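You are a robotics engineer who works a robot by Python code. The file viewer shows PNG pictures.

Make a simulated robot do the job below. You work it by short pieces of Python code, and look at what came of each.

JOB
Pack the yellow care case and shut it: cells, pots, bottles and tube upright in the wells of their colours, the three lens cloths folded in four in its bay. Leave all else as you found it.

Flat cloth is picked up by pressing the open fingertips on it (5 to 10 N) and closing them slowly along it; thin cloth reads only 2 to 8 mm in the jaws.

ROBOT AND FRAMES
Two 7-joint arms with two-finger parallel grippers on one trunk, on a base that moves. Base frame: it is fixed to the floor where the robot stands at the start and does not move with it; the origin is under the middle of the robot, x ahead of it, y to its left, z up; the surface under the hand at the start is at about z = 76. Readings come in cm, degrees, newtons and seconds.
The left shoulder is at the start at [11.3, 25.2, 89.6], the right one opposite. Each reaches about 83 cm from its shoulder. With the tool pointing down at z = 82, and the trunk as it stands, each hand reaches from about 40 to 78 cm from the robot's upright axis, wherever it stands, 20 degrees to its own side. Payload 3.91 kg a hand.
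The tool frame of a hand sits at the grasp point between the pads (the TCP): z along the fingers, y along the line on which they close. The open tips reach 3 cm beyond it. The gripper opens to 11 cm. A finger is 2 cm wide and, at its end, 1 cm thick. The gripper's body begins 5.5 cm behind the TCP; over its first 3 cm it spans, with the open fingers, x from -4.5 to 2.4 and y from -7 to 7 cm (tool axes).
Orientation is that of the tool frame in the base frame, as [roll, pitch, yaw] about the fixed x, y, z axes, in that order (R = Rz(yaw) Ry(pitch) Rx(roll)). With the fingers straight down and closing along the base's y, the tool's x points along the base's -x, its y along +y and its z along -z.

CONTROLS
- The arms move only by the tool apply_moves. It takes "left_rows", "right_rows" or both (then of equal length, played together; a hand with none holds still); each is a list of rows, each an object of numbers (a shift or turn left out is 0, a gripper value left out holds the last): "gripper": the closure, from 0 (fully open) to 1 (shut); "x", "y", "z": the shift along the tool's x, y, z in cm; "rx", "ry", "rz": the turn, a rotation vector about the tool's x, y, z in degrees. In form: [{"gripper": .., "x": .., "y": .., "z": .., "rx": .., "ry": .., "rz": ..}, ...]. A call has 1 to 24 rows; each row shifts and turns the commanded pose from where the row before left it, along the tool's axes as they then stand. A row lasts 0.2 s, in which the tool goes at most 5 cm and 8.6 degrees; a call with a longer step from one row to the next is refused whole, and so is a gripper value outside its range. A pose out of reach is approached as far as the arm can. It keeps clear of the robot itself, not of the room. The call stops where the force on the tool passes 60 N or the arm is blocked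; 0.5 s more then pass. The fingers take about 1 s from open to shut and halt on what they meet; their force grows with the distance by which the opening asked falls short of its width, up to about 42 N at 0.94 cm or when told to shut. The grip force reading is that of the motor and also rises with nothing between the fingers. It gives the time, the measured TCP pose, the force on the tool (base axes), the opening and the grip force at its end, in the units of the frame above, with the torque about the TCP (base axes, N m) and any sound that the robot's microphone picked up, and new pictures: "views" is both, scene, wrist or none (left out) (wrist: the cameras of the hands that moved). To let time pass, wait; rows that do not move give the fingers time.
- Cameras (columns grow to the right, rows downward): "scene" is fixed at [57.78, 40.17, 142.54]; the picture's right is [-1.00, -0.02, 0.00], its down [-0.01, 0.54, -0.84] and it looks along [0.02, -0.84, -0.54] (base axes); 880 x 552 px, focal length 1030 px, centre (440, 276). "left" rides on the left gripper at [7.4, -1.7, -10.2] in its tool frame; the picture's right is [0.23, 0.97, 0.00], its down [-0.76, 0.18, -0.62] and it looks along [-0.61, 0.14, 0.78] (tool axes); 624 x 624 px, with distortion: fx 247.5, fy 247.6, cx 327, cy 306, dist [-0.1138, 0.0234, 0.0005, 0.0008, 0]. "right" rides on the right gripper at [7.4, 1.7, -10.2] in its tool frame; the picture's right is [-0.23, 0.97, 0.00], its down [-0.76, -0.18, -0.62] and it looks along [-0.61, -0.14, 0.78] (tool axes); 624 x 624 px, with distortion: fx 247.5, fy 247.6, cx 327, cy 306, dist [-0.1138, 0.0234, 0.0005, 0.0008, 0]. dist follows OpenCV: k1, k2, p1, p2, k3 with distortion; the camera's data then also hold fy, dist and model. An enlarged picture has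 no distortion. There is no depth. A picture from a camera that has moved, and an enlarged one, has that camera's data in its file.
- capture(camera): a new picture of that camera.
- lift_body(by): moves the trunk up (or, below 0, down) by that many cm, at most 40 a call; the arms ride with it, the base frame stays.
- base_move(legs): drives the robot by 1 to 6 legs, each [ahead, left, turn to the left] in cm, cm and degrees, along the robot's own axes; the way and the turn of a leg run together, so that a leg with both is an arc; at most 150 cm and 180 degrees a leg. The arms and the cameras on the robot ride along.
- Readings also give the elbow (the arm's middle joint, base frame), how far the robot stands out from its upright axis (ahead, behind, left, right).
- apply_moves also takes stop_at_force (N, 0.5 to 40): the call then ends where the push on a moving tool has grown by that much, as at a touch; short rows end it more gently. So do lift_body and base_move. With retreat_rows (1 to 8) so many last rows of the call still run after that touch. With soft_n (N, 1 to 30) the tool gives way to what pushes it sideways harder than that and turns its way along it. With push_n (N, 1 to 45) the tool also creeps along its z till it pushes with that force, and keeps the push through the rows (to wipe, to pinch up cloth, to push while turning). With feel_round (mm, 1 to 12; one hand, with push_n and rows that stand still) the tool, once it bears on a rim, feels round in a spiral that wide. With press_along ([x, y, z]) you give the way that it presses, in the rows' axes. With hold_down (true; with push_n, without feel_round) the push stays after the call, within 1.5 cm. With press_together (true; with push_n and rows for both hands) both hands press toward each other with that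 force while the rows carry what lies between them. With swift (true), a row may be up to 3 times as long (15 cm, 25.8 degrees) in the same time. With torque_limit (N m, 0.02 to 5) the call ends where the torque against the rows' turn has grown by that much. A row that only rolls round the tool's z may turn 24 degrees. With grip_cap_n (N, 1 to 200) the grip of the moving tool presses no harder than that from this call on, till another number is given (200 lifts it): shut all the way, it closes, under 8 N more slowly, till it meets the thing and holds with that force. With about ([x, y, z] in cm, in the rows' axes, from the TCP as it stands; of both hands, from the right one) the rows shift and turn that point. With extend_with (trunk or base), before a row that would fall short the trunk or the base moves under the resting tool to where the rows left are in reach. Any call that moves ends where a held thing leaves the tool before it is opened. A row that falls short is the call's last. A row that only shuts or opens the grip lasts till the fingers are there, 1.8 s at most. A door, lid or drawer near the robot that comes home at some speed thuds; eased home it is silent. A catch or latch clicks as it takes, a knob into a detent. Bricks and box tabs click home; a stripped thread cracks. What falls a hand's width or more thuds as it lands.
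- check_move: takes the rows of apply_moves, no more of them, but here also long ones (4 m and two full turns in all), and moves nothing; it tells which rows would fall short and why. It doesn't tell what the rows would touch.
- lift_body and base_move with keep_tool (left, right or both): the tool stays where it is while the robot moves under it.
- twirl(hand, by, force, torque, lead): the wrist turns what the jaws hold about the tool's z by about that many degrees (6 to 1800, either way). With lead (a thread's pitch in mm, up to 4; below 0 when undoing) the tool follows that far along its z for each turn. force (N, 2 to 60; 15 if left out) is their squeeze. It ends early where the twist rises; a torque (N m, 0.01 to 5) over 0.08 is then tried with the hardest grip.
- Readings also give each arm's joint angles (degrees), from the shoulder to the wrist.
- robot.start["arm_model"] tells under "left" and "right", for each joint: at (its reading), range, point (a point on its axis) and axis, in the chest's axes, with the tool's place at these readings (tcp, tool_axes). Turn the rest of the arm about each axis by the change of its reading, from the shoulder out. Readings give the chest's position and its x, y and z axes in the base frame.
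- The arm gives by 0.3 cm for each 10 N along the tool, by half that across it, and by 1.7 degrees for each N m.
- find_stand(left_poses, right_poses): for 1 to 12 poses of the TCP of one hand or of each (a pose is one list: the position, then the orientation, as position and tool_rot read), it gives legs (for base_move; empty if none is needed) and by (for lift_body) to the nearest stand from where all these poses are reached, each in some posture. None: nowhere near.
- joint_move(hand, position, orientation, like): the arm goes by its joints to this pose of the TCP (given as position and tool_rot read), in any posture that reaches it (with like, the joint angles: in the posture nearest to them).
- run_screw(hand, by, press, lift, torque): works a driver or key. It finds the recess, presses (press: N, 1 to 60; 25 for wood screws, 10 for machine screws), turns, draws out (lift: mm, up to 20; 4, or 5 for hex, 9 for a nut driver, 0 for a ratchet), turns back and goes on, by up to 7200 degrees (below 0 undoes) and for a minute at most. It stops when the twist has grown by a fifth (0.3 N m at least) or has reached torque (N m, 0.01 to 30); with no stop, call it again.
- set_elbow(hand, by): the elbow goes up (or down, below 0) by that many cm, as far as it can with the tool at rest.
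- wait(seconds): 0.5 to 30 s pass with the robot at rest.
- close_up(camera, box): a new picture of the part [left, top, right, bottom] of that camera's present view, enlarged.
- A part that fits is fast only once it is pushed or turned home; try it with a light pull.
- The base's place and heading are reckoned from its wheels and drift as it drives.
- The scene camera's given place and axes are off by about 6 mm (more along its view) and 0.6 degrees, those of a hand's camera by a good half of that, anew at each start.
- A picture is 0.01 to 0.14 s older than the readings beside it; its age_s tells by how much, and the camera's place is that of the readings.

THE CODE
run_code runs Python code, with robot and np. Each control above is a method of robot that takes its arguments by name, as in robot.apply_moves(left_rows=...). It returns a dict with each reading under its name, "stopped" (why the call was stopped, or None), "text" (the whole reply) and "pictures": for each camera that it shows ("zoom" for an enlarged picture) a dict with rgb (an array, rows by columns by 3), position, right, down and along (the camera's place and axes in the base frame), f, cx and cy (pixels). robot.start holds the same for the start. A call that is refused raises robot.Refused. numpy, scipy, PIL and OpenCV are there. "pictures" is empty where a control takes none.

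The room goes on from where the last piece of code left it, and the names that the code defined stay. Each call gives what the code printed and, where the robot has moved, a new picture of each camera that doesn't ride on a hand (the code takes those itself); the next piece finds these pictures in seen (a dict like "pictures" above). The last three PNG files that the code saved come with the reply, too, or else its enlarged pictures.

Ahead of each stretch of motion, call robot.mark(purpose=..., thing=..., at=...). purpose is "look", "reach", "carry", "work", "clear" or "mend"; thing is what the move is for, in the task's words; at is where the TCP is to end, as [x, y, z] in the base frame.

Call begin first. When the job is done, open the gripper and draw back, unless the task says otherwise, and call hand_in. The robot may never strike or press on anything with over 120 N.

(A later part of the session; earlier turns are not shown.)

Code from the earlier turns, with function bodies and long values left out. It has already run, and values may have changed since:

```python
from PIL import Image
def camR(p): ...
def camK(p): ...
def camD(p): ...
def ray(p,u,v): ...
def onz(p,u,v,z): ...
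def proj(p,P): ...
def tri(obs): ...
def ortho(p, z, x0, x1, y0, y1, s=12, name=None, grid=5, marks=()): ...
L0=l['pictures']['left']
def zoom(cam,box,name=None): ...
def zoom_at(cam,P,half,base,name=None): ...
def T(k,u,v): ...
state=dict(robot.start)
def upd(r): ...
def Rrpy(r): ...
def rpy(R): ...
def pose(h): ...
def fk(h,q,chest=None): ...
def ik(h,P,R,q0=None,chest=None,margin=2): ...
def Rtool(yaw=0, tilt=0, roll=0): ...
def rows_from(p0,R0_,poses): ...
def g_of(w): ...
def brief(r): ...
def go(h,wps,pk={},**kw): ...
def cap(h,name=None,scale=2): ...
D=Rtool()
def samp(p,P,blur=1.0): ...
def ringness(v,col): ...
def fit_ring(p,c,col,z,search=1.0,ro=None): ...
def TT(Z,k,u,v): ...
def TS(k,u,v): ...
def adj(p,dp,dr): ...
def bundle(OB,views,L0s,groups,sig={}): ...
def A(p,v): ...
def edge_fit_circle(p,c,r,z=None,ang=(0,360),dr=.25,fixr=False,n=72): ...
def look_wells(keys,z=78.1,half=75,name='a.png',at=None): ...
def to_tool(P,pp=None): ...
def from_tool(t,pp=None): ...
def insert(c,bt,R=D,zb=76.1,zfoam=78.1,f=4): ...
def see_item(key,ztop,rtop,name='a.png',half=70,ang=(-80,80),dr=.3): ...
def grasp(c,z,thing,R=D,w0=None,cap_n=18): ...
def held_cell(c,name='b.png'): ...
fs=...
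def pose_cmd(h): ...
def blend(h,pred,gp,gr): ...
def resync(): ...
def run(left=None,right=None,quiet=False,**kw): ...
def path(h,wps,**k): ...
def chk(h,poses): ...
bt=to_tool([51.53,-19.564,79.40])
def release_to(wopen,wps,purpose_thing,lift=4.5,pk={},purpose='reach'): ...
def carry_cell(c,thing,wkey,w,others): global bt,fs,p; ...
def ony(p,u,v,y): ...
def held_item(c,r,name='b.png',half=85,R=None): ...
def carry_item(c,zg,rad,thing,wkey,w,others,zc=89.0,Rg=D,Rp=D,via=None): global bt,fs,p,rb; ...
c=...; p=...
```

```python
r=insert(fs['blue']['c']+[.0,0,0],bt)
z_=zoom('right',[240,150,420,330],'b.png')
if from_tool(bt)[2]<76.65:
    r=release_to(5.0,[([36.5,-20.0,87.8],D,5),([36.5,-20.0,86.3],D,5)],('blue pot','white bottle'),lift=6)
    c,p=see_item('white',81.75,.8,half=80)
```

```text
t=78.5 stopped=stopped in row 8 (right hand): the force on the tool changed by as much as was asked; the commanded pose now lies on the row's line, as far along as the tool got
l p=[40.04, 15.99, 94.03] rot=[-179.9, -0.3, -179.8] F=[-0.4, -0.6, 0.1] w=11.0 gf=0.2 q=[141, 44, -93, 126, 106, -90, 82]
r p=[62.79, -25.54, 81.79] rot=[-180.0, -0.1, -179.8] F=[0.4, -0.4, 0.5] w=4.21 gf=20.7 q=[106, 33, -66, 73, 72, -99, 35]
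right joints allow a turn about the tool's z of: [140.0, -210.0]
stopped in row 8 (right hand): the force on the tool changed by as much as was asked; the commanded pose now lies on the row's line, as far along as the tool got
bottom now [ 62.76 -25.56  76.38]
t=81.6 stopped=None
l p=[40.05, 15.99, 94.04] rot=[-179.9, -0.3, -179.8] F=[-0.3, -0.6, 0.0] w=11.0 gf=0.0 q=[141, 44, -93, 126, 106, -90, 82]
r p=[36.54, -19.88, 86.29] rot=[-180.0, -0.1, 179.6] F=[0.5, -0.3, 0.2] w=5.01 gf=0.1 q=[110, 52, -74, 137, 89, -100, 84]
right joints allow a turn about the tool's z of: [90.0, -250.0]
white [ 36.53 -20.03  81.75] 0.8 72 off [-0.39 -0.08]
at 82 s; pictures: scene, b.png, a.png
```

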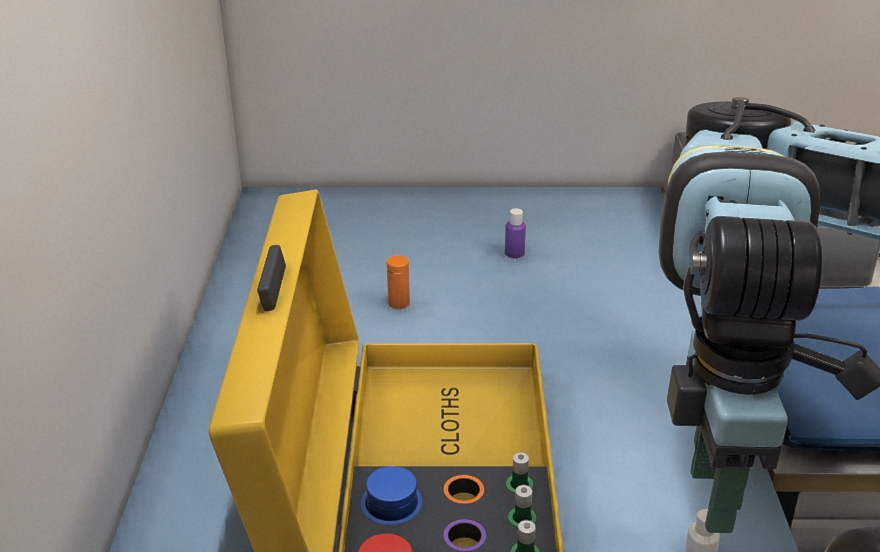

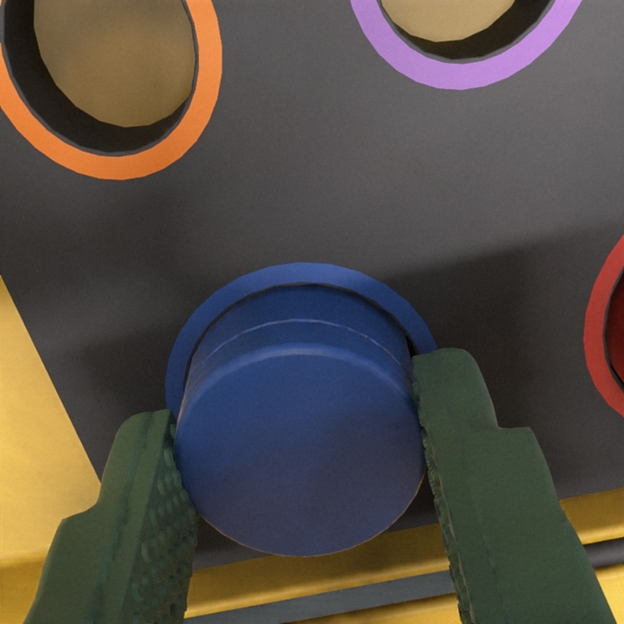

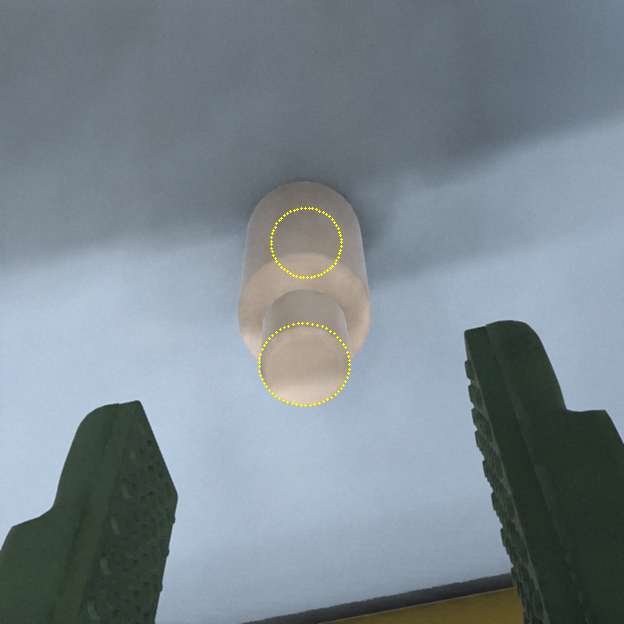

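```python
carry_item(c-[.05,0,0],81.7,1.3,'white bottle','white',(56.42,-16.2),['purple'],zc=89.2)
```

```text
t=84.7 stopped=None
l p=[40.05, 15.99, 94.03] rot=[-179.9, -0.3, -179.8] F=[-0.3, -0.5, 0.2] w=11.0 gf=0.0 q=[141, 44, -93, 126, 106, -90, 82]
r p=[36.51, -19.97, 81.72] rot=[180.0, -0.3, 179.8] F=[0.5, -0.3, 0.2] w=2.48 gf=20.7 q=[104, 53, -77, 136, 80, -96, 82]
right joints allow a turn about the tool's z of: [90.0, -250.0]
bottom [ 36.43 -20.05  75.85] 1.31 72
[ 0.04568136 -0.0849389   5.87031965]
every row is in reach
t=87.1 stopped=None
l p=[40.05, 15.99, 94.03] rot=[-179.9, -0.3, -179.8] F=[-0.2, -0.6, 0.1] w=11.0 gf=0.2 q=[141, 44, -93, 126, 106, -90, 82]
r p=[56.53, -16.04, 85.28] rot=[-179.9, -0.1, -179.7] F=[0.2, -0.2, -0.2] w=2.46 gf=20.4 q=[113, 31, -76, 90, 82, -99, 57]
right joints allow a turn about the tool's z of: [120.0, -230.0]
white [ 56.353 -16.115  78.1  ] r 1.84 n 22 off [-0.226 -0.298]
purple [ 56.38  -21.635  78.1  ] r 1.782 n 90 off [-0.222 -0.316]
[ 56.4745725  -16.13547593  79.4099262 ] (array([ 56.4602293 , -16.15048818,  79.4099262 ]), np.float64(1.310244822152544), 72)
at 87 s; pictures: scene, b.png, a.png
```

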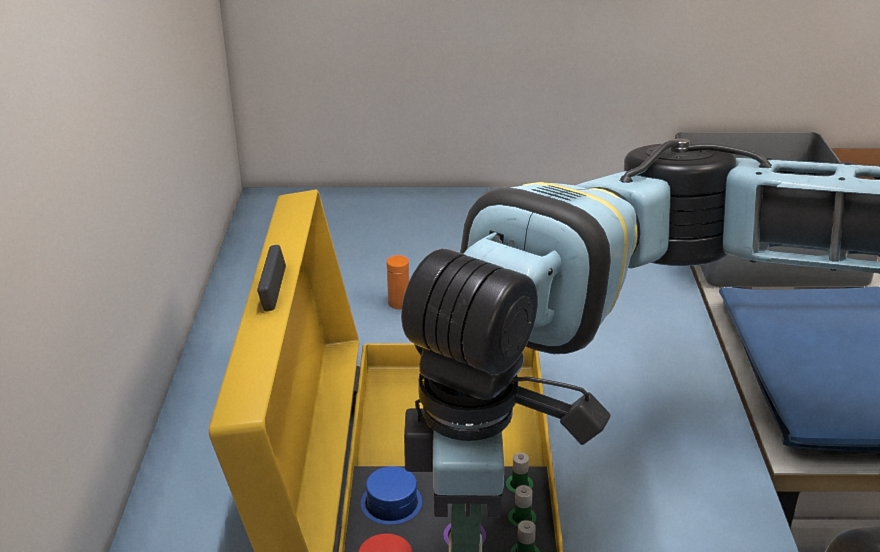

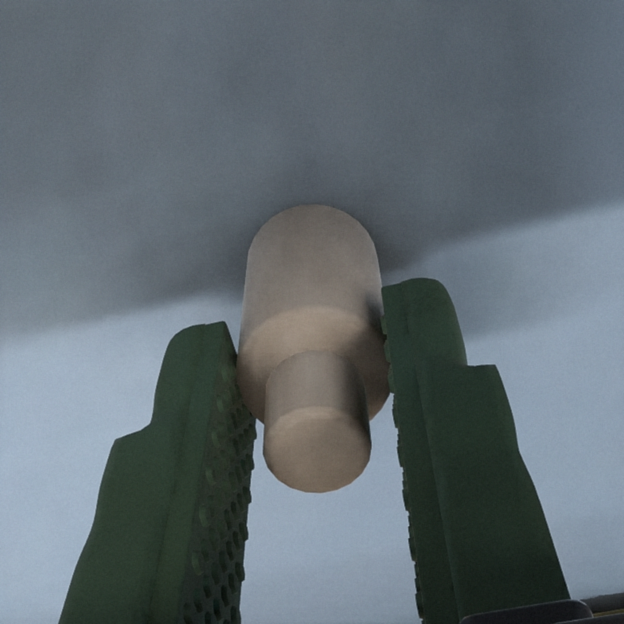

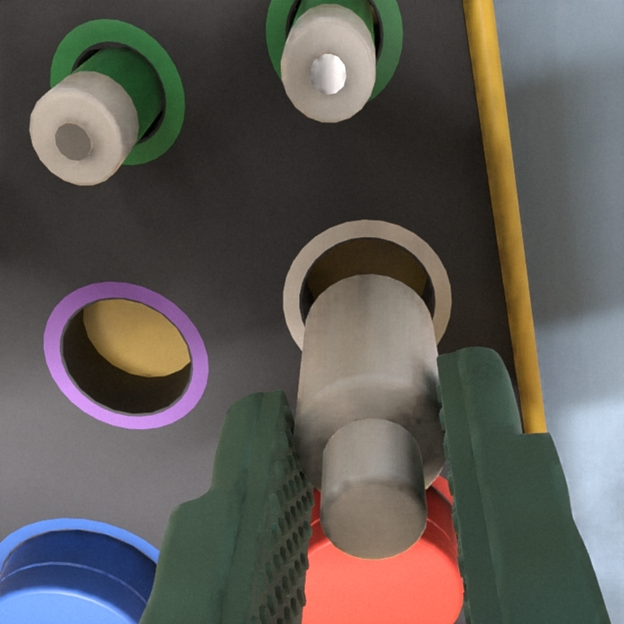

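```python
f=edge_fit_circle(p,[56.33,-16.15,78.1],1.785,ang=(85,275),dr=.12); print(f)
assert f[2]>50 and np.hypot(f[0][0]-56.33,f[0][1]+16.15)<.1
r=insert(f[0]+[.02,0,0],bt)
z_=zoom('right',[240,150,420,330],'b.png')
p0,_=pose_cmd('right')
for tl in (0,10):
    Rg=Rtool(0,tl); off=Rg[:,2]*3-np.array([0,0,-3])
    print(tl,chk('right',[(p0+[0,0,6],D),(np.array([49.1,-72,88])-off,Rg),(np.array([49.1,-72,81.7])-off,Rg),(np.array([49.1,-72,89])-off,Rg)]))
for yw,tl in ((0,12),(0,16),(-25,12),(-25,16)):
    Rg=Rtool(yw,tl); off=Rg[:,2]*2-np.array([0,0,-2])
    print(yw,tl,chk('right',[(p0+[0,0,6],D),([56,-45,89],Rg),(np.array([63.4,-60.5,88])-off,Rg),(np.array([63.4,-60.5,81.7])-off,Rg),(np.array([63.4,-60.5,89])-off,Rg)]))
```

```text
(array([ 56.32985768, -16.1686651 ,  78.1       ]), np.float64(1.784480292486671), 72)
t=89.4 stopped=stopped in row 8 (right hand): the force on the tool changed by as much as was asked; the commanded pose now lies on the row's line, as far along as the tool got
l p=[40.04, 15.99, 94.03] rot=[-179.9, -0.3, -179.8] F=[-0.2, -0.5, 0.2] w=11.0 gf=0.0 q=[141, 44, -93, 126, 106, -90, 82]
r p=[56.39, -16.07, 82.15] rot=[-179.9, 0.0, 179.8] F=[0.7, -0.5, 0.6] w=2.46 gf=20.4 q=[110, 32, -77, 90, 79, -96, 57]
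right joints allow a turn about the tool's z of: [120.0, -230.0]
stopped in row 8 (right hand): the force on the tool changed by as much as was asked; the commanded pose now lies on the row's line, as far along as the tool got
bottom now [ 56.33 -16.18  76.28]
0 every row is in reach
10 every row is in reach
0 12 every row is in reach
0 16 every row is in reach
-25 12 every row is in reach
-25 16 every row is in reach
at 89 s; pictures: scene, b.png
```

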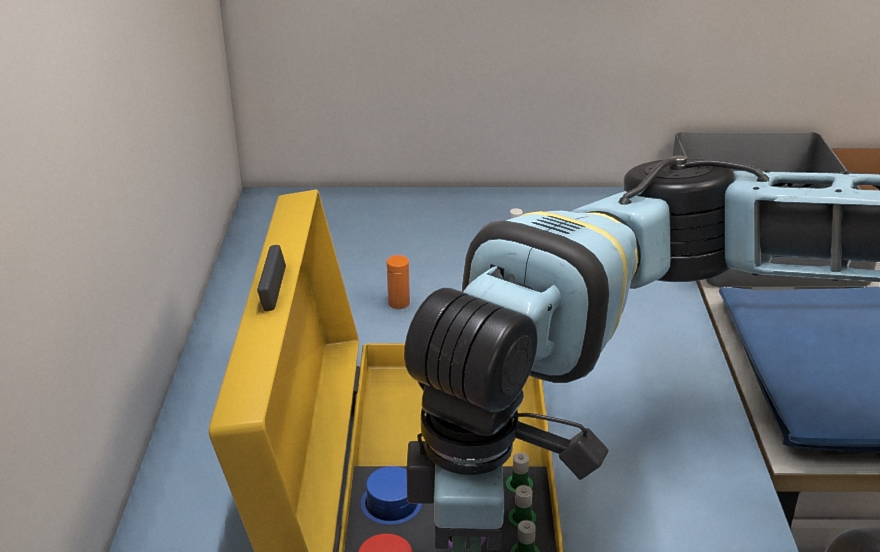

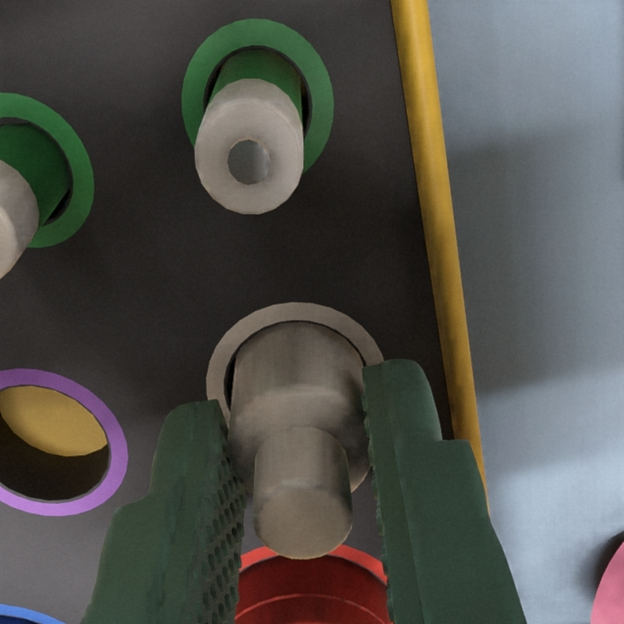

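```python
r=release_to(3.25,[([49.1,-72.0,88.0],D,5),([49.1,-72.0,86.3],D,5)],('white bottle','purple bottle'),lift=6.3)
c,p=see_item('purple',81.75,.8,half=80)
```

```text
t=94.0 stopped=None
l p=[40.05, 15.98, 94.04] rot=[-179.9, -0.3, -179.8] F=[-0.2, -0.3, 0.4] w=11.0 gf=0.0 q=[141, 44, -93, 126, 106, -90, 82]
r p=[49.11, -72.0, 86.37] rot=[-179.9, 0.1, 179.9] F=[0.2, -0.5, 0.2] w=5.05 gf=0.1 q=[114, 67, -68, 39, 77, -95, -29]
right joints allow a turn about the tool's z of: [200.0, -140.0]
purple [ 48.68 -72.09  81.75] 0.766 41 off [-1.09 -0.21]
at 94 s; pictures: scene, a.png
```

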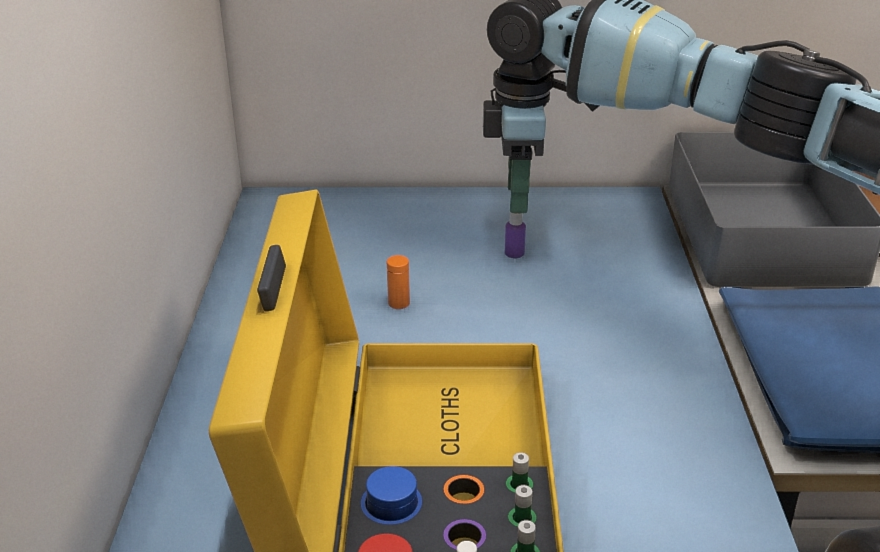

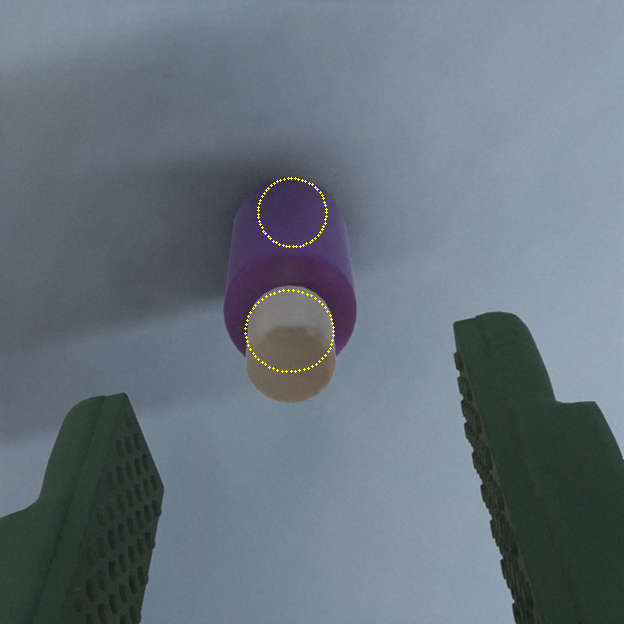

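```python
c,rr,n=edge_fit_circle(p,onz(p,291,360,81.75),.8,ang=(-85,85),dr=.12); print(c,rr,n)
print(edge_fit_circle(p,[c[0],c[1],75.85],1.3,ang=(110,240),dr=.2))
assert n>55 and abs(rr-.8)<.04
carry_item(c-[.05,0,0],81.7,1.3,'purple bottle','purple',(56.33,-21.66),['orange'],zc=89.2,via=[([56,-36,89.2],D)])
```

```text
[ 49.25225155 -72.22882143  81.75      ] 0.7920204336341261 72
(array([ 49.1538014 , -72.28041462,  75.85      ]), np.float64(1.3043918330076985), 69)
t=97.2 stopped=None
l p=[40.05, 15.99, 94.03] rot=[-179.9, -0.3, -179.8] F=[-0.2, -0.3, 0.5] w=11.0 gf=0.1 q=[141, 44, -93, 126, 106, -90, 82]
r p=[49.26, -72.22, 81.71] rot=[-179.8, 0.1, 180.0] F=[0.3, -0.5, 0.5] w=2.46 gf=20.1 q=[108, 65, -67, 37, 79, -90, -30]
right joints allow a turn about the tool's z of: [200.0, -140.0]
bottom [ 49.22 -72.34  75.85] 1.307 61
[ 0.05503742 -0.09783045  5.86029006]
every row is in reach
t=101.2 stopped=None
l p=[40.05, 16.0, 94.03] rot=[-179.9, -0.3, -179.8] F=[-0.5, -0.5, -0.2] w=11.0 gf=0.1 q=[141, 44, -93, 126, 106, -90, 82]
r p=[56.45, -21.52, 85.36] rot=[179.8, 0.1, -180.0] F=[0.5, -0.6, -0.2] w=2.46 gf=20.7 q=[112, 39, -73, 93, 81, -99, 52]
right joints allow a turn about the tool's z of: [120.0, -220.0]
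purple [ 56.281 -21.674  78.1  ] r 1.773 n 61 off [-0.321 -0.355]
orange [ 56.34 -27.12  78.1 ] r 1.778 n 90 off [-0.289 -0.284]
[ 56.40519133 -21.59737363  79.49931702] (array([ 56.38874358, -21.59663843,  79.49931702]), np.float64(1.3066266013384358), 72)
at 101 s; pictures: scene, b.png, a.png
```

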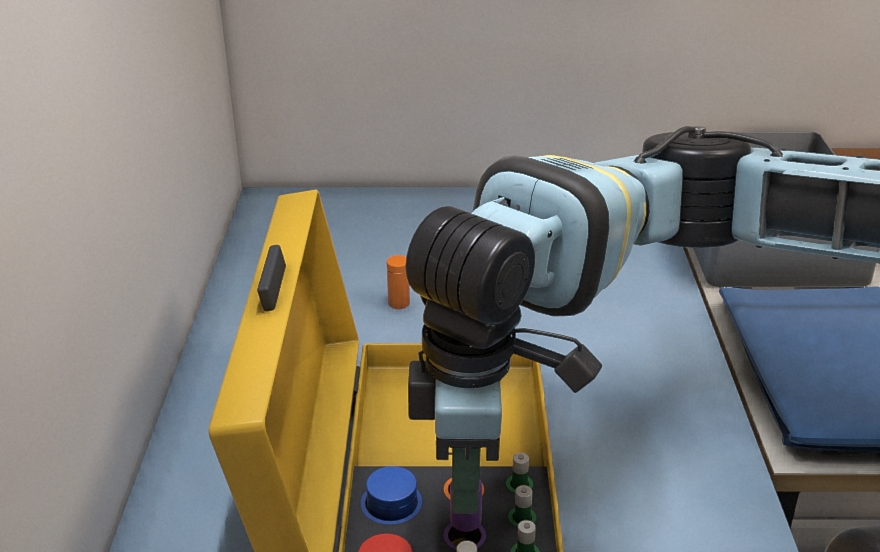

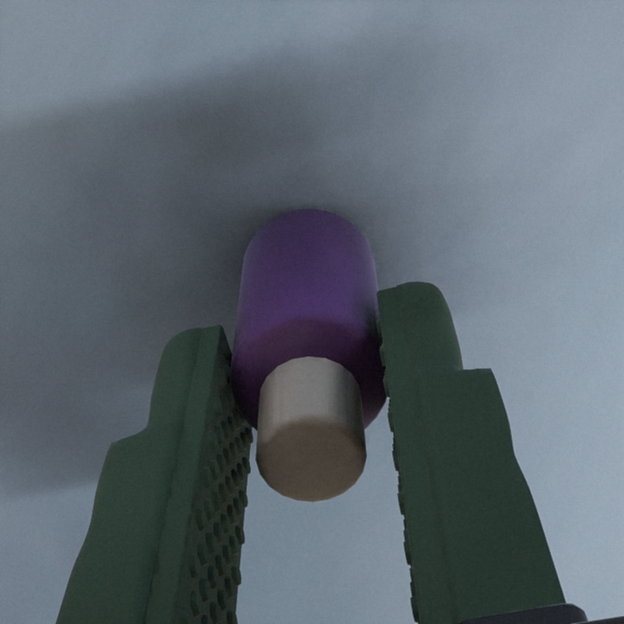

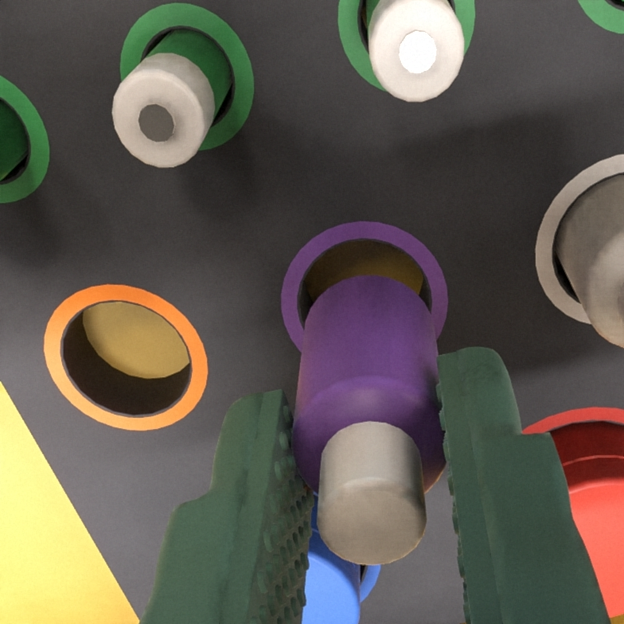

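```python
r=insert(fs['purple']['c']+[.03,0,0],bt)
z_=zoom('right',[240,150,420,330],'b.png')
R15=Rtool(0,15)
if from_tool(bt)[2]<76.65:
    hv=np.array([63.5,-60.65,84.9])-1.5*R15[:,2]
    r=release_to(3.3,[([59,-45,88],R15,4.5),(hv+[0,0,1.5],R15,5),(hv,R15,5)],('purple bottle','orange tube'),lift=6.3)
    c,p=see_item('orange',81.5,1.29,half=80)
```

```text
t=103.6 stopped=stopped in row 8 (right hand): the force on the tool changed by as much as was asked; the commanded pose now lies on the row's line, as far along as the tool got
l p=[40.04, 15.99, 94.03] rot=[-179.9, -0.3, -179.8] F=[-0.5, -0.4, -0.2] w=11.0 gf=0.1 q=[141, 44, -93, 126, 106, -90, 82]
r p=[56.39, -21.58, 81.99] rot=[179.8, 0.0, -179.9] F=[0.5, -0.5, 1.2] w=2.46 gf=20.0 q=[109, 39, -76, 92, 79, -95, 51]
right joints allow a turn about the tool's z of: [120.0, -220.0]
stopped in row 8 (right hand): the force on the tool changed by as much as was asked; the commanded pose now lies on the row's line, as far along as the tool got
bottom now [ 56.32 -21.66  76.13]
t=107.4 stopped=None
l p=[40.04, 15.98, 94.04] rot=[-179.9, -0.2, -179.8] F=[-0.4, -0.5, 0.0] w=11.0 gf=0.1 q=[141, 44, -93, 126, 106, -90, 82]
r p=[63.1, -60.67, 86.37] rot=[-179.8, 14.9, -180.0] F=[0.8, -0.7, 0.3] w=4.96 gf=0.1 q=[113, 55, -66, 45, 78, -82, -13]
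right joints allow a turn about the tool's z of: [180.0, -160.0]
orange [ 63.62 -60.72  81.5 ] 1.295 70 off [-0.36 -0.45]
at 107 s; pictures: scene, b.png, a.png
```

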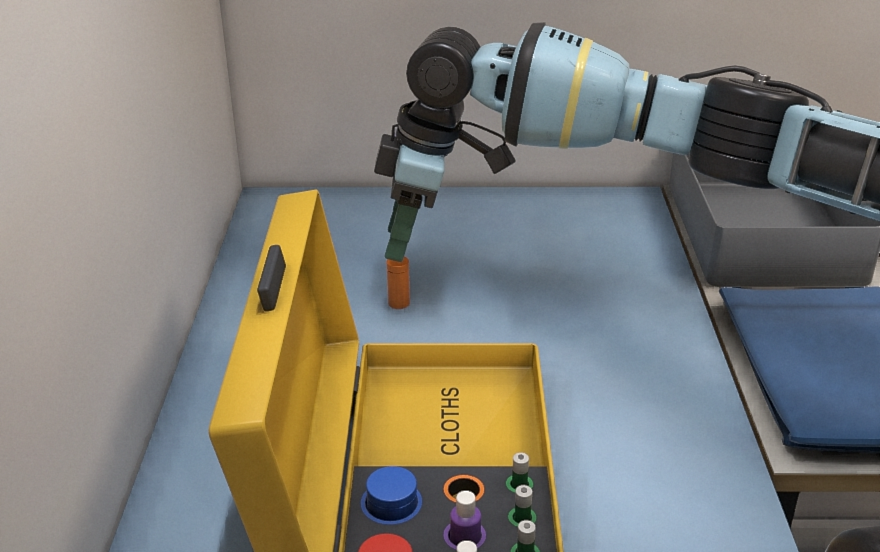

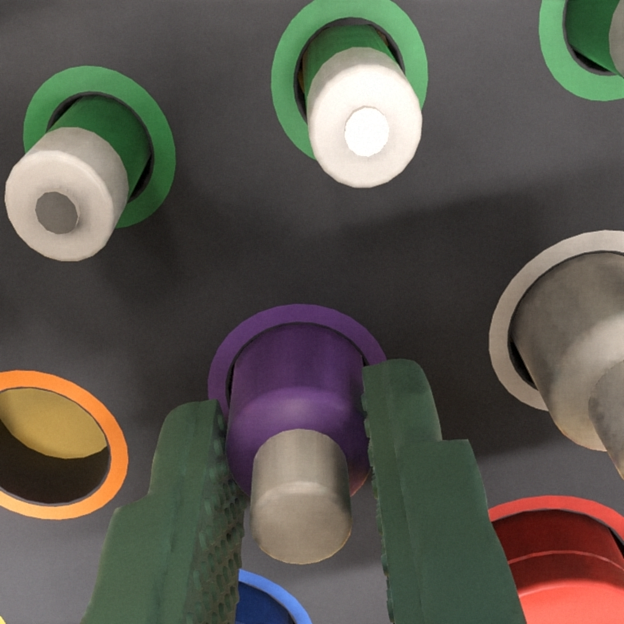

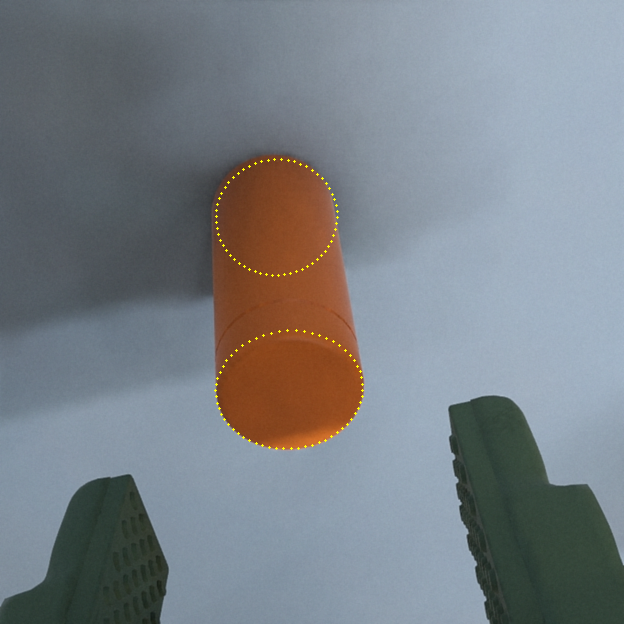

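```python
Pg=np.array([c[0]-.05,c[1],80.5])-1.5*R15[:,2]
grasp(Pg,Pg[2],'orange tube',R=R15,cap_n=20)
carry_item(c-[.05,0,0],None,1.3,'orange tube','orange',(56.3,-27.14),[],zc=88.0,Rg=R15,Rp=R15,via=[([58,-45,88],R15)])
```

```text
t=110.3 stopped=None
l p=[40.05, 15.99, 94.03] rot=[-179.9, -0.3, -179.8] F=[-0.2, -0.6, 0.1] w=11.0 gf=0.1 q=[141, 44, -94, 126, 106, -90, 82]
r p=[63.16, -60.68, 81.96] rot=[-179.7, 15.0, -180.0] F=[0.7, -0.6, 0.3] w=2.48 gf=19.7 q=[109, 55, -68, 43, 80, -76, -14]
right joints allow a turn about the tool's z of: [180.0, -150.0]
bottom [ 63.5  -60.77  75.85] 1.308 72
[ 1.24883605 -0.05545272  5.99128533]
every row is in reach
t=113.3 stopped=None
l p=[40.04, 15.98, 94.03] rot=[-179.9, -0.3, -179.8] F=[-0.3, -0.5, 0.3] w=11.0 gf=0.0 q=[141, 44, -93, 126, 106, -90, 82]
r p=[55.95, -27.07, 85.59] rot=[180.0, 14.8, -180.0] F=[0.7, -0.9, -0.2] w=2.48 gf=19.7 q=[109, 52, -73, 106, 72, -89, 52]
right joints allow a turn about the tool's z of: [120.0, -220.0]
orange [ 55.984 -27.039  78.1  ] r 1.753 n 25 off [-0.645 -0.203]
[ 56.27304452 -27.12545272  79.47847535] (array([ 56.28249232, -27.13657121,  79.47847535]), np.float64(1.3083322943412907), 71)
at 113 s; pictures: scene, b.png, a.png
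```

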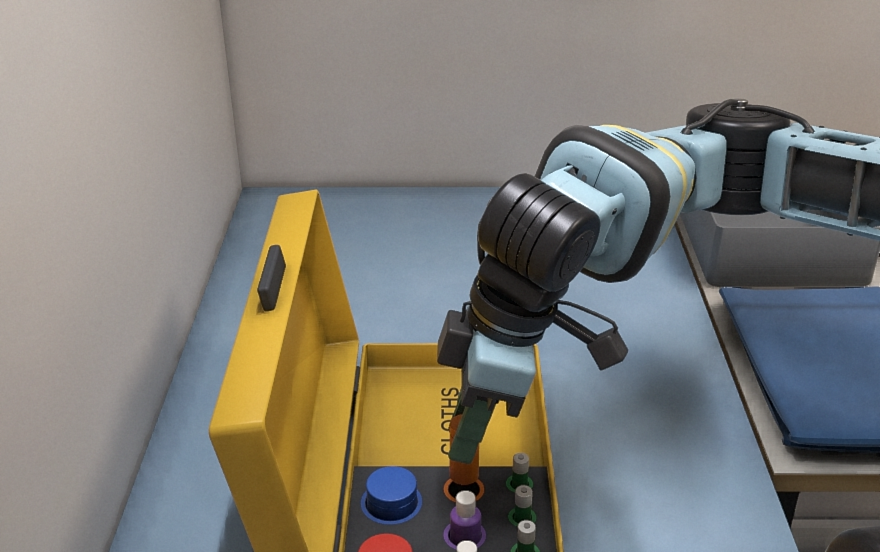

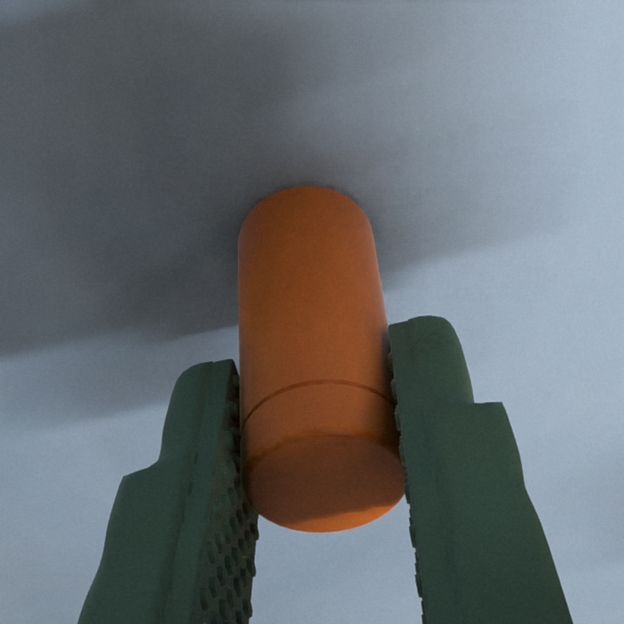

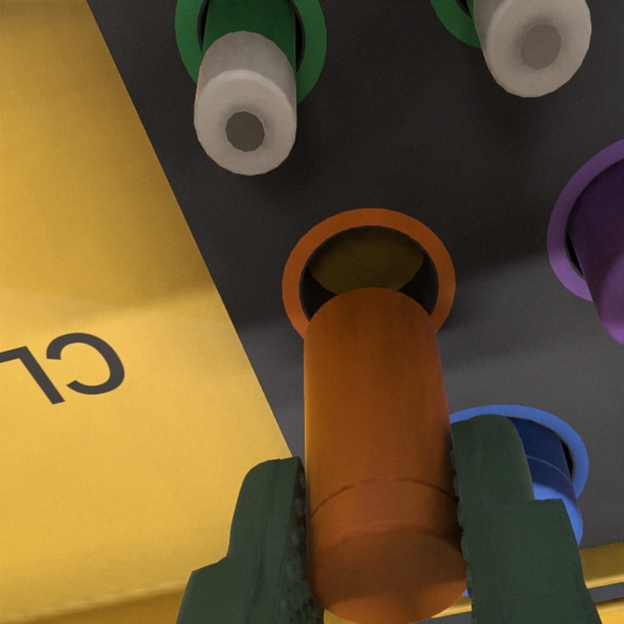

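```python
f=edge_fit_circle(p,[56.0,-27.04,78.1],1.77,ang=(65,295),dr=.12); print(f)
cam=np.array(p['position']); cc=cam+(f[0]-cam)*(1.782/f[1]); print(cc)
r=insert(cc,bt,R=R15)
z_=zoom('right',[240,150,420,330],'b.png')
```

```text
(array([ 55.98579722, -27.03109983,  78.1       ]), np.float64(1.7600532951348535), 71)
[ 56.10744558 -27.05193735  77.90759807]
t=115.7 stopped=stopped in row 8 (right hand): the force on the tool changed by as much as was asked; the commanded pose now lies on the row's line, as far along as the tool got
l p=[40.04, 15.99, 94.03] rot=[-179.9, -0.3, -179.8] F=[0.1, -0.7, 0.3] w=11.0 gf=0.0 q=[141, 44, -93, 126, 106, -90, 82]
r p=[55.78, -27.0, 82.3] rot=[-179.9, 15.0, -179.9] F=[0.5, -0.5, 1.2] w=2.48 gf=19.8 q=[106, 52, -74, 106, 68, -86, 53]
right joints allow a turn about the tool's z of: [120.0, -230.0]
stopped in row 8 (right hand): the force on the tool changed by as much as was asked; the commanded pose now lies on the row's line, as far along as the tool got
bottom now [ 56.13 -27.08  76.19]
at 116 s; pictures: scene, b.png
```

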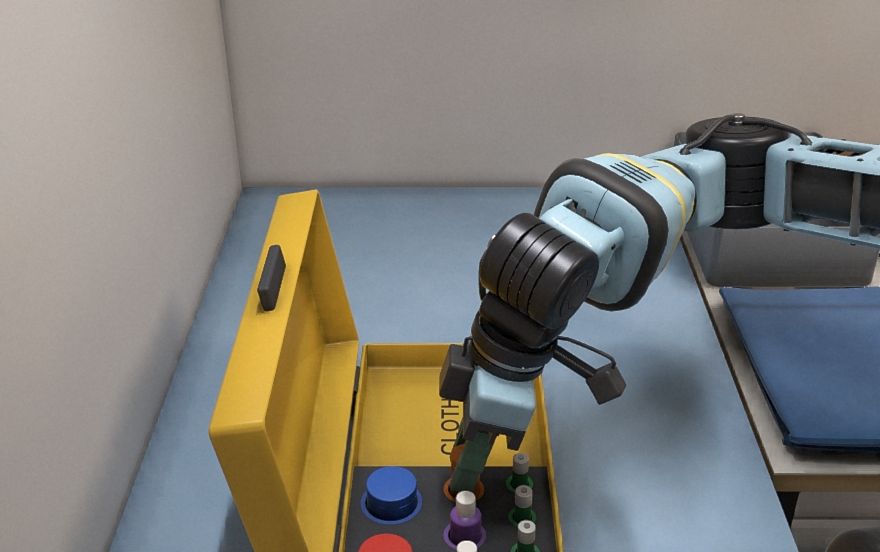

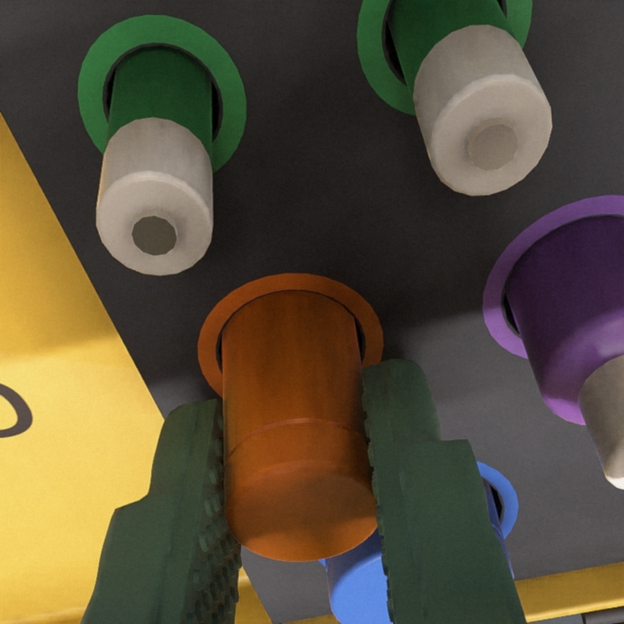

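```python
L1=cap('left','a.png')
ortho(L1,75.85,25,85,-15,25,16,'b.png')
RL=Rtool(-90); RR=Rtool(90)
p0,_=pose_cmd('right')
print(chk('right',[(p0+[0,0,6.5],R15),([42.7,-6.8,87],RR),([42.7,-6.8,78.8],RR),([42.7,-6.8,93],RR),([55,-6.8,80],Rtool(90,0,0))]))
print(chk('left',[([42.7,13.8,87],RL),([42.7,13.8,78.8],RL),([42.7,13.8,93],RL),([55,13.8,80],RL)]))
```

```text
every row is in reach
every row is in reach
at 116 s; pictures: scene, a.png, b.png
```

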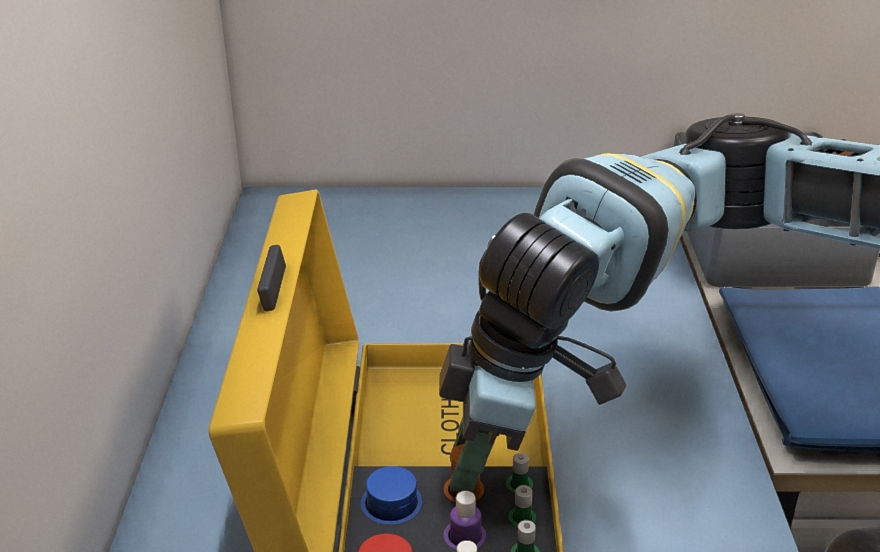

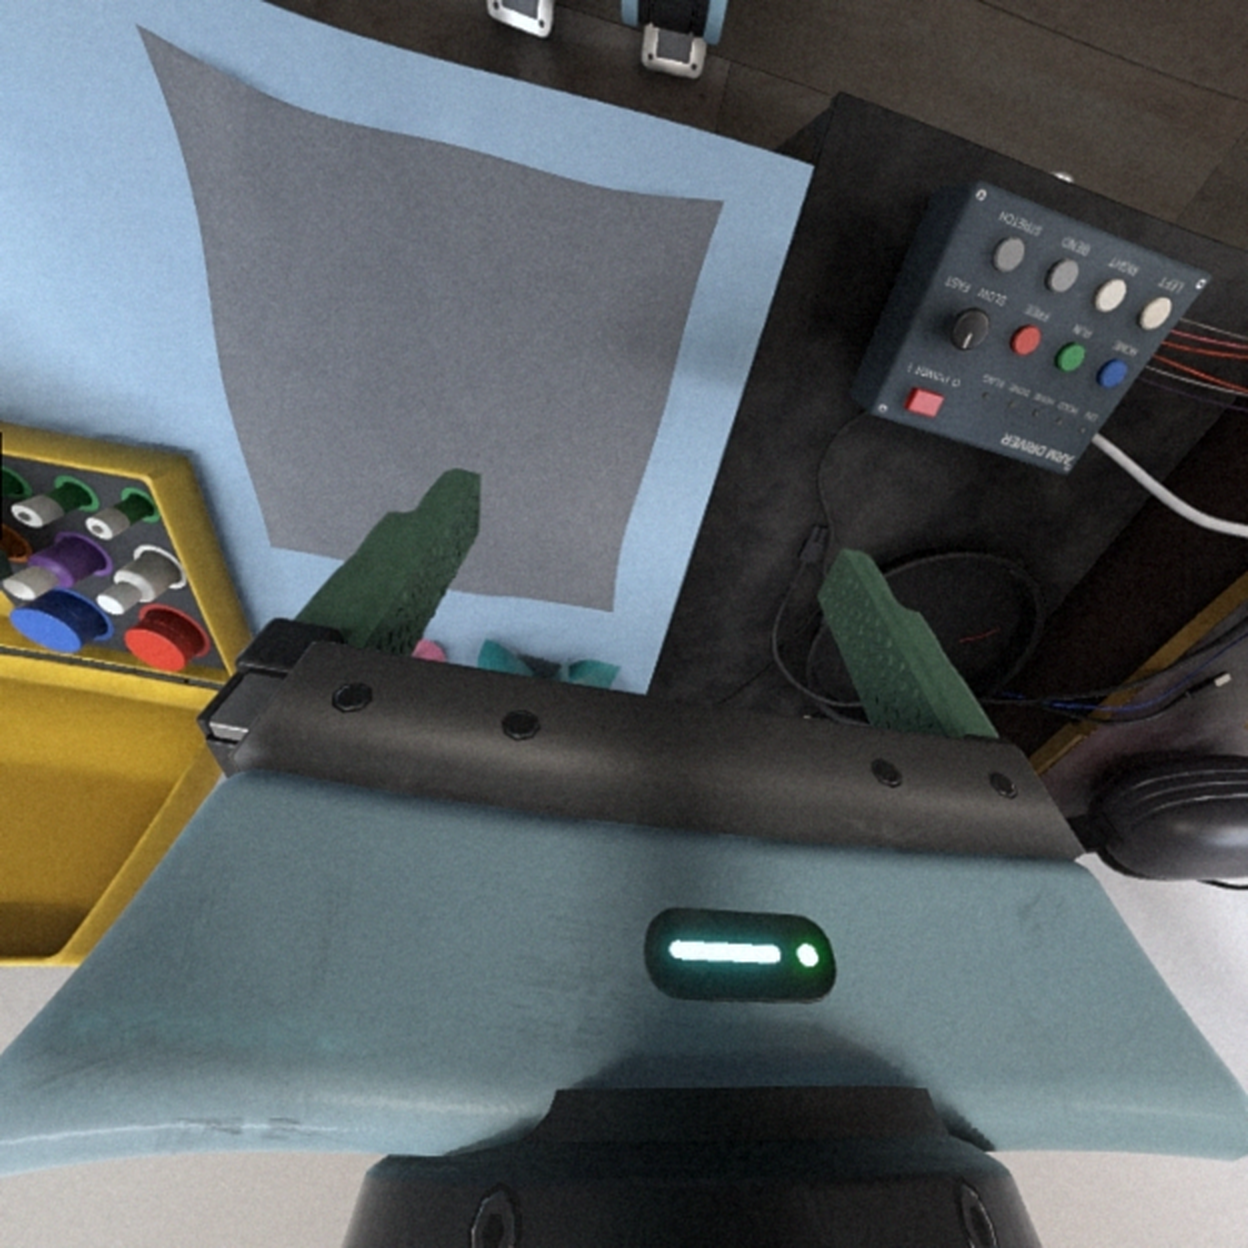

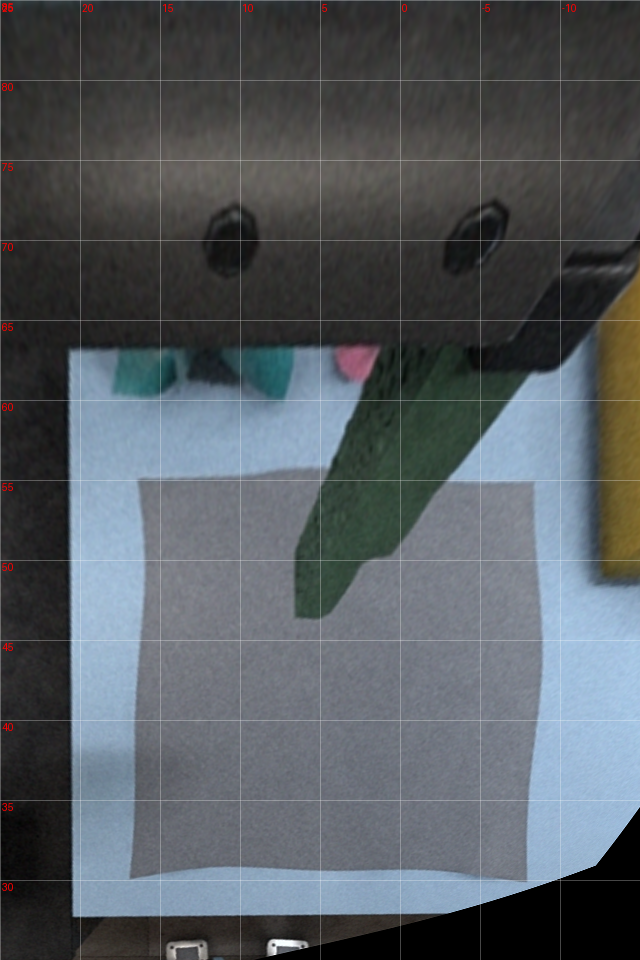

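```python
print('thing on next table',tri([(L0,1205/2,705/2),(L1,1215/2,815/2)]))
print('driver box',tri([(L0,1066/2,314/2),(L1,924/2,402/2)]))
def both(wl,wr,pk={},**kw):
    n=max(len(path('left',wl,**pk)),len(path('right',wr,**pk)))
    return run(left=path('left',wl,n=n,**pk),right=path('right',wr,n=n,**pk),**kw)
p0,R=pose_cmd('right')
robot.mark(purpose='clear',thing='orange tube',at=list(p0+[0,0,6.5]))
run(right=[(p0,R,g_of(3.3))],quiet=True)
robot.mark(purpose='reach',thing='grey lens cloth',at=[42.6,-6.9,84])
r=both([([42.7,14.2,84],RL,4.6)],[(p0+[0,0,6.5],R15,3.3),([42.6,-6.9,88],RR,4.6),([42.6,-6.9,84],RR,4.6)],pk=dict(rnd=2))
Lc=cap('left'); Rc=cap('right')
Image.fromarray(np.hstack([Lc['rgb'],Rc['rgb']])).save('a.png')
ortho(Lc,75.85,25,62,-15,25,18,'b.png',marks=[state['left_position']]); ortho(Rc,75.85,25,62,-15,25,18,'c.png',marks=[state['right_position']]);
```

```text
thing on next table (array([68.69436202, 87.81767938, 77.06502032]), [3.87, 3.87])
driver box (array([36.90360612, 35.26150207, 68.05651791]), [0.13, 0.13])
t=120.3 stopped=None
l p=[42.66, 14.21, 83.97] rot=[180.0, -0.1, 90.1] F=[-0.2, -1.0, 0.2] w=4.69 gf=0.1 q=[127, 40, -97, 122, 90, -85, -8]
r p=[42.51, -6.87, 84.0] rot=[-179.7, -0.1, -89.9] F=[0.4, -0.4, 0.0] w=4.47 gf=0.0 q=[112, 26, -81, 116, 83, -98, -2]
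left joints allow a turn about the tool's z of: [160.0, -180.0]
right joints allow a turn about the tool's z of: [170.0, -170.0]
at 120 s; pictures: scene, a.png, b.png, c.png
```

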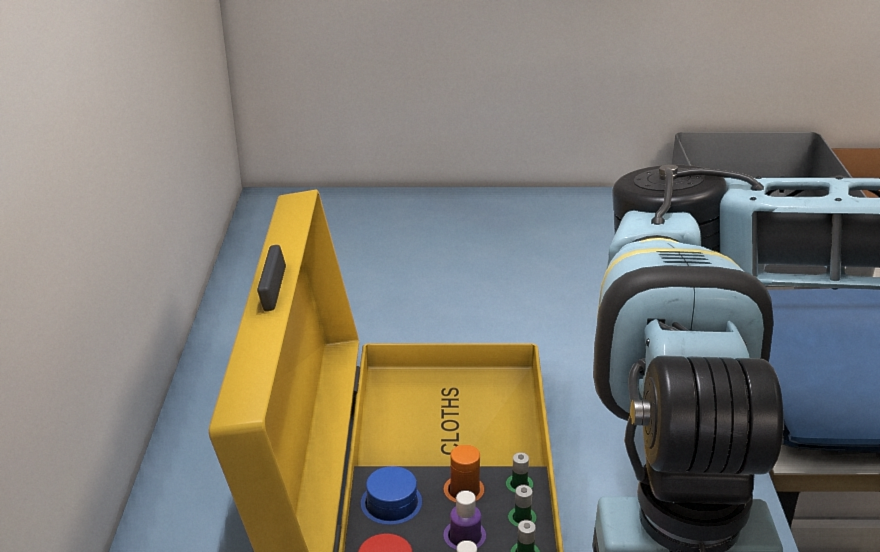

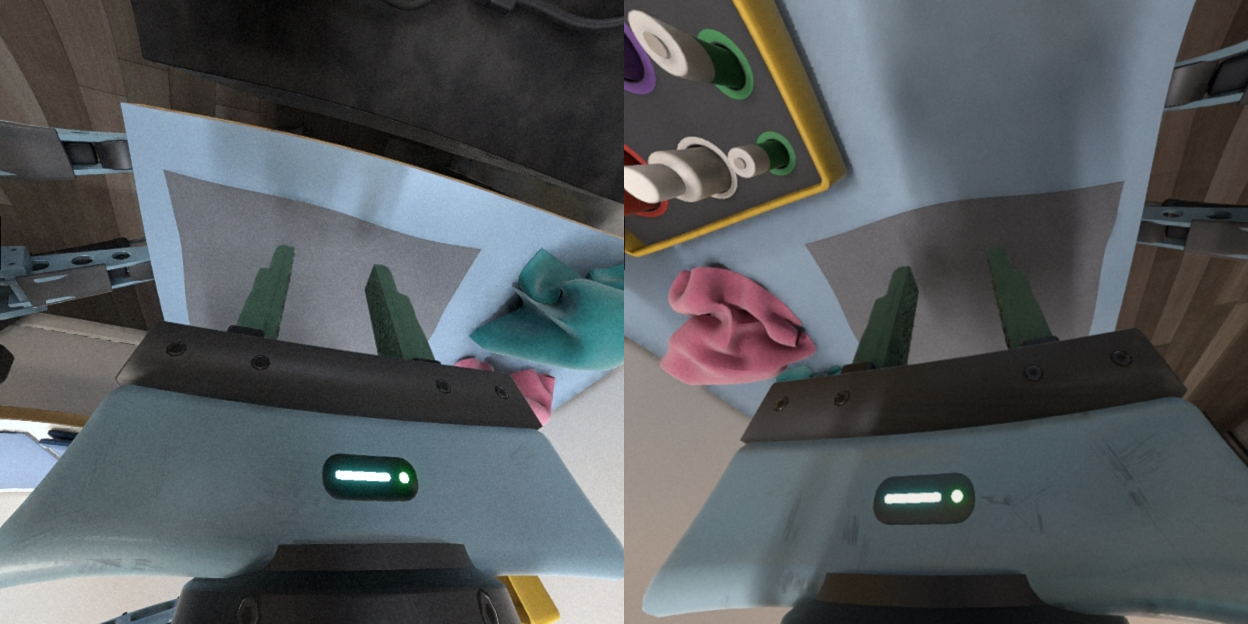

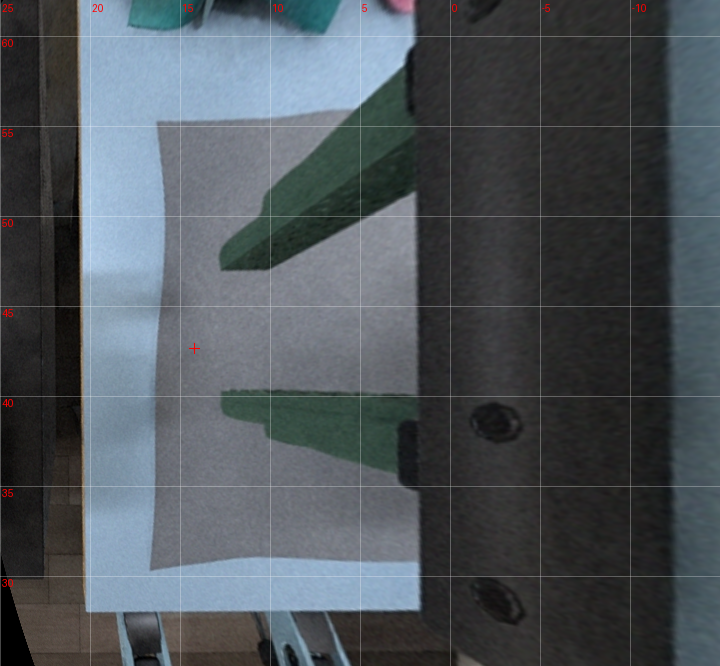

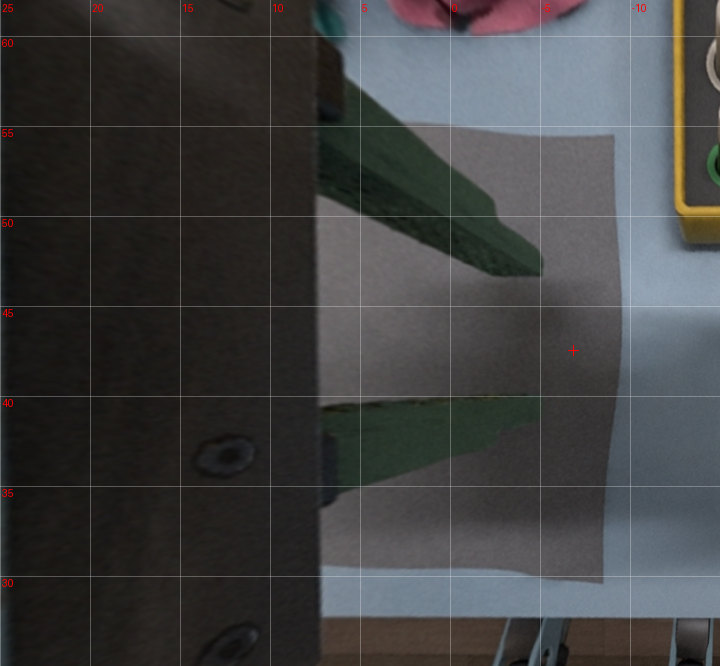

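```python
PL=np.array([42.55,14.3,79.1]); PR=np.array([41.95,-7.5,79.1])
robot.mark(purpose='reach',thing='grey lens cloth',at=list(PL))
both([(PL,RL,4.6)],[(PR,RR,4.6)],pk=dict(vmax=2),quiet=True)
def still(h,n,w0=None,w1=None):
    p0,R=pose_cmd(h)
    return [(p0,R,None if w0 is None else g_of(w0+(w1-w0)*(i+1)/n)) for i in range(n)]
robot.mark(purpose='work',thing='pinch grey lens cloth',at=list(PL))
r=run(left=still('left',4),right=still('right',4),push_n=7)
```

```text
t=122.7 stopped=None
l p=[42.57, 14.25, 78.84] rot=[-179.7, 0.0, 89.7] F=[0.1, -1.1, 7.4] w=4.6 gf=0.0 q=[122, 39, -101, 120, 83, -80, -8]
r p=[41.92, -7.48, 78.53] rot=[-180.0, -0.1, -89.8] F=[0.7, -1.1, 9.2] w=4.46 gf=0.1 q=[107, 28, -85, 116, 76, -94, -3]
left joints allow a turn about the tool's z of: [160.0, -180.0]
right joints allow a turn about the tool's z of: [180.0, -170.0]
at 123 s; pictures: scene
```

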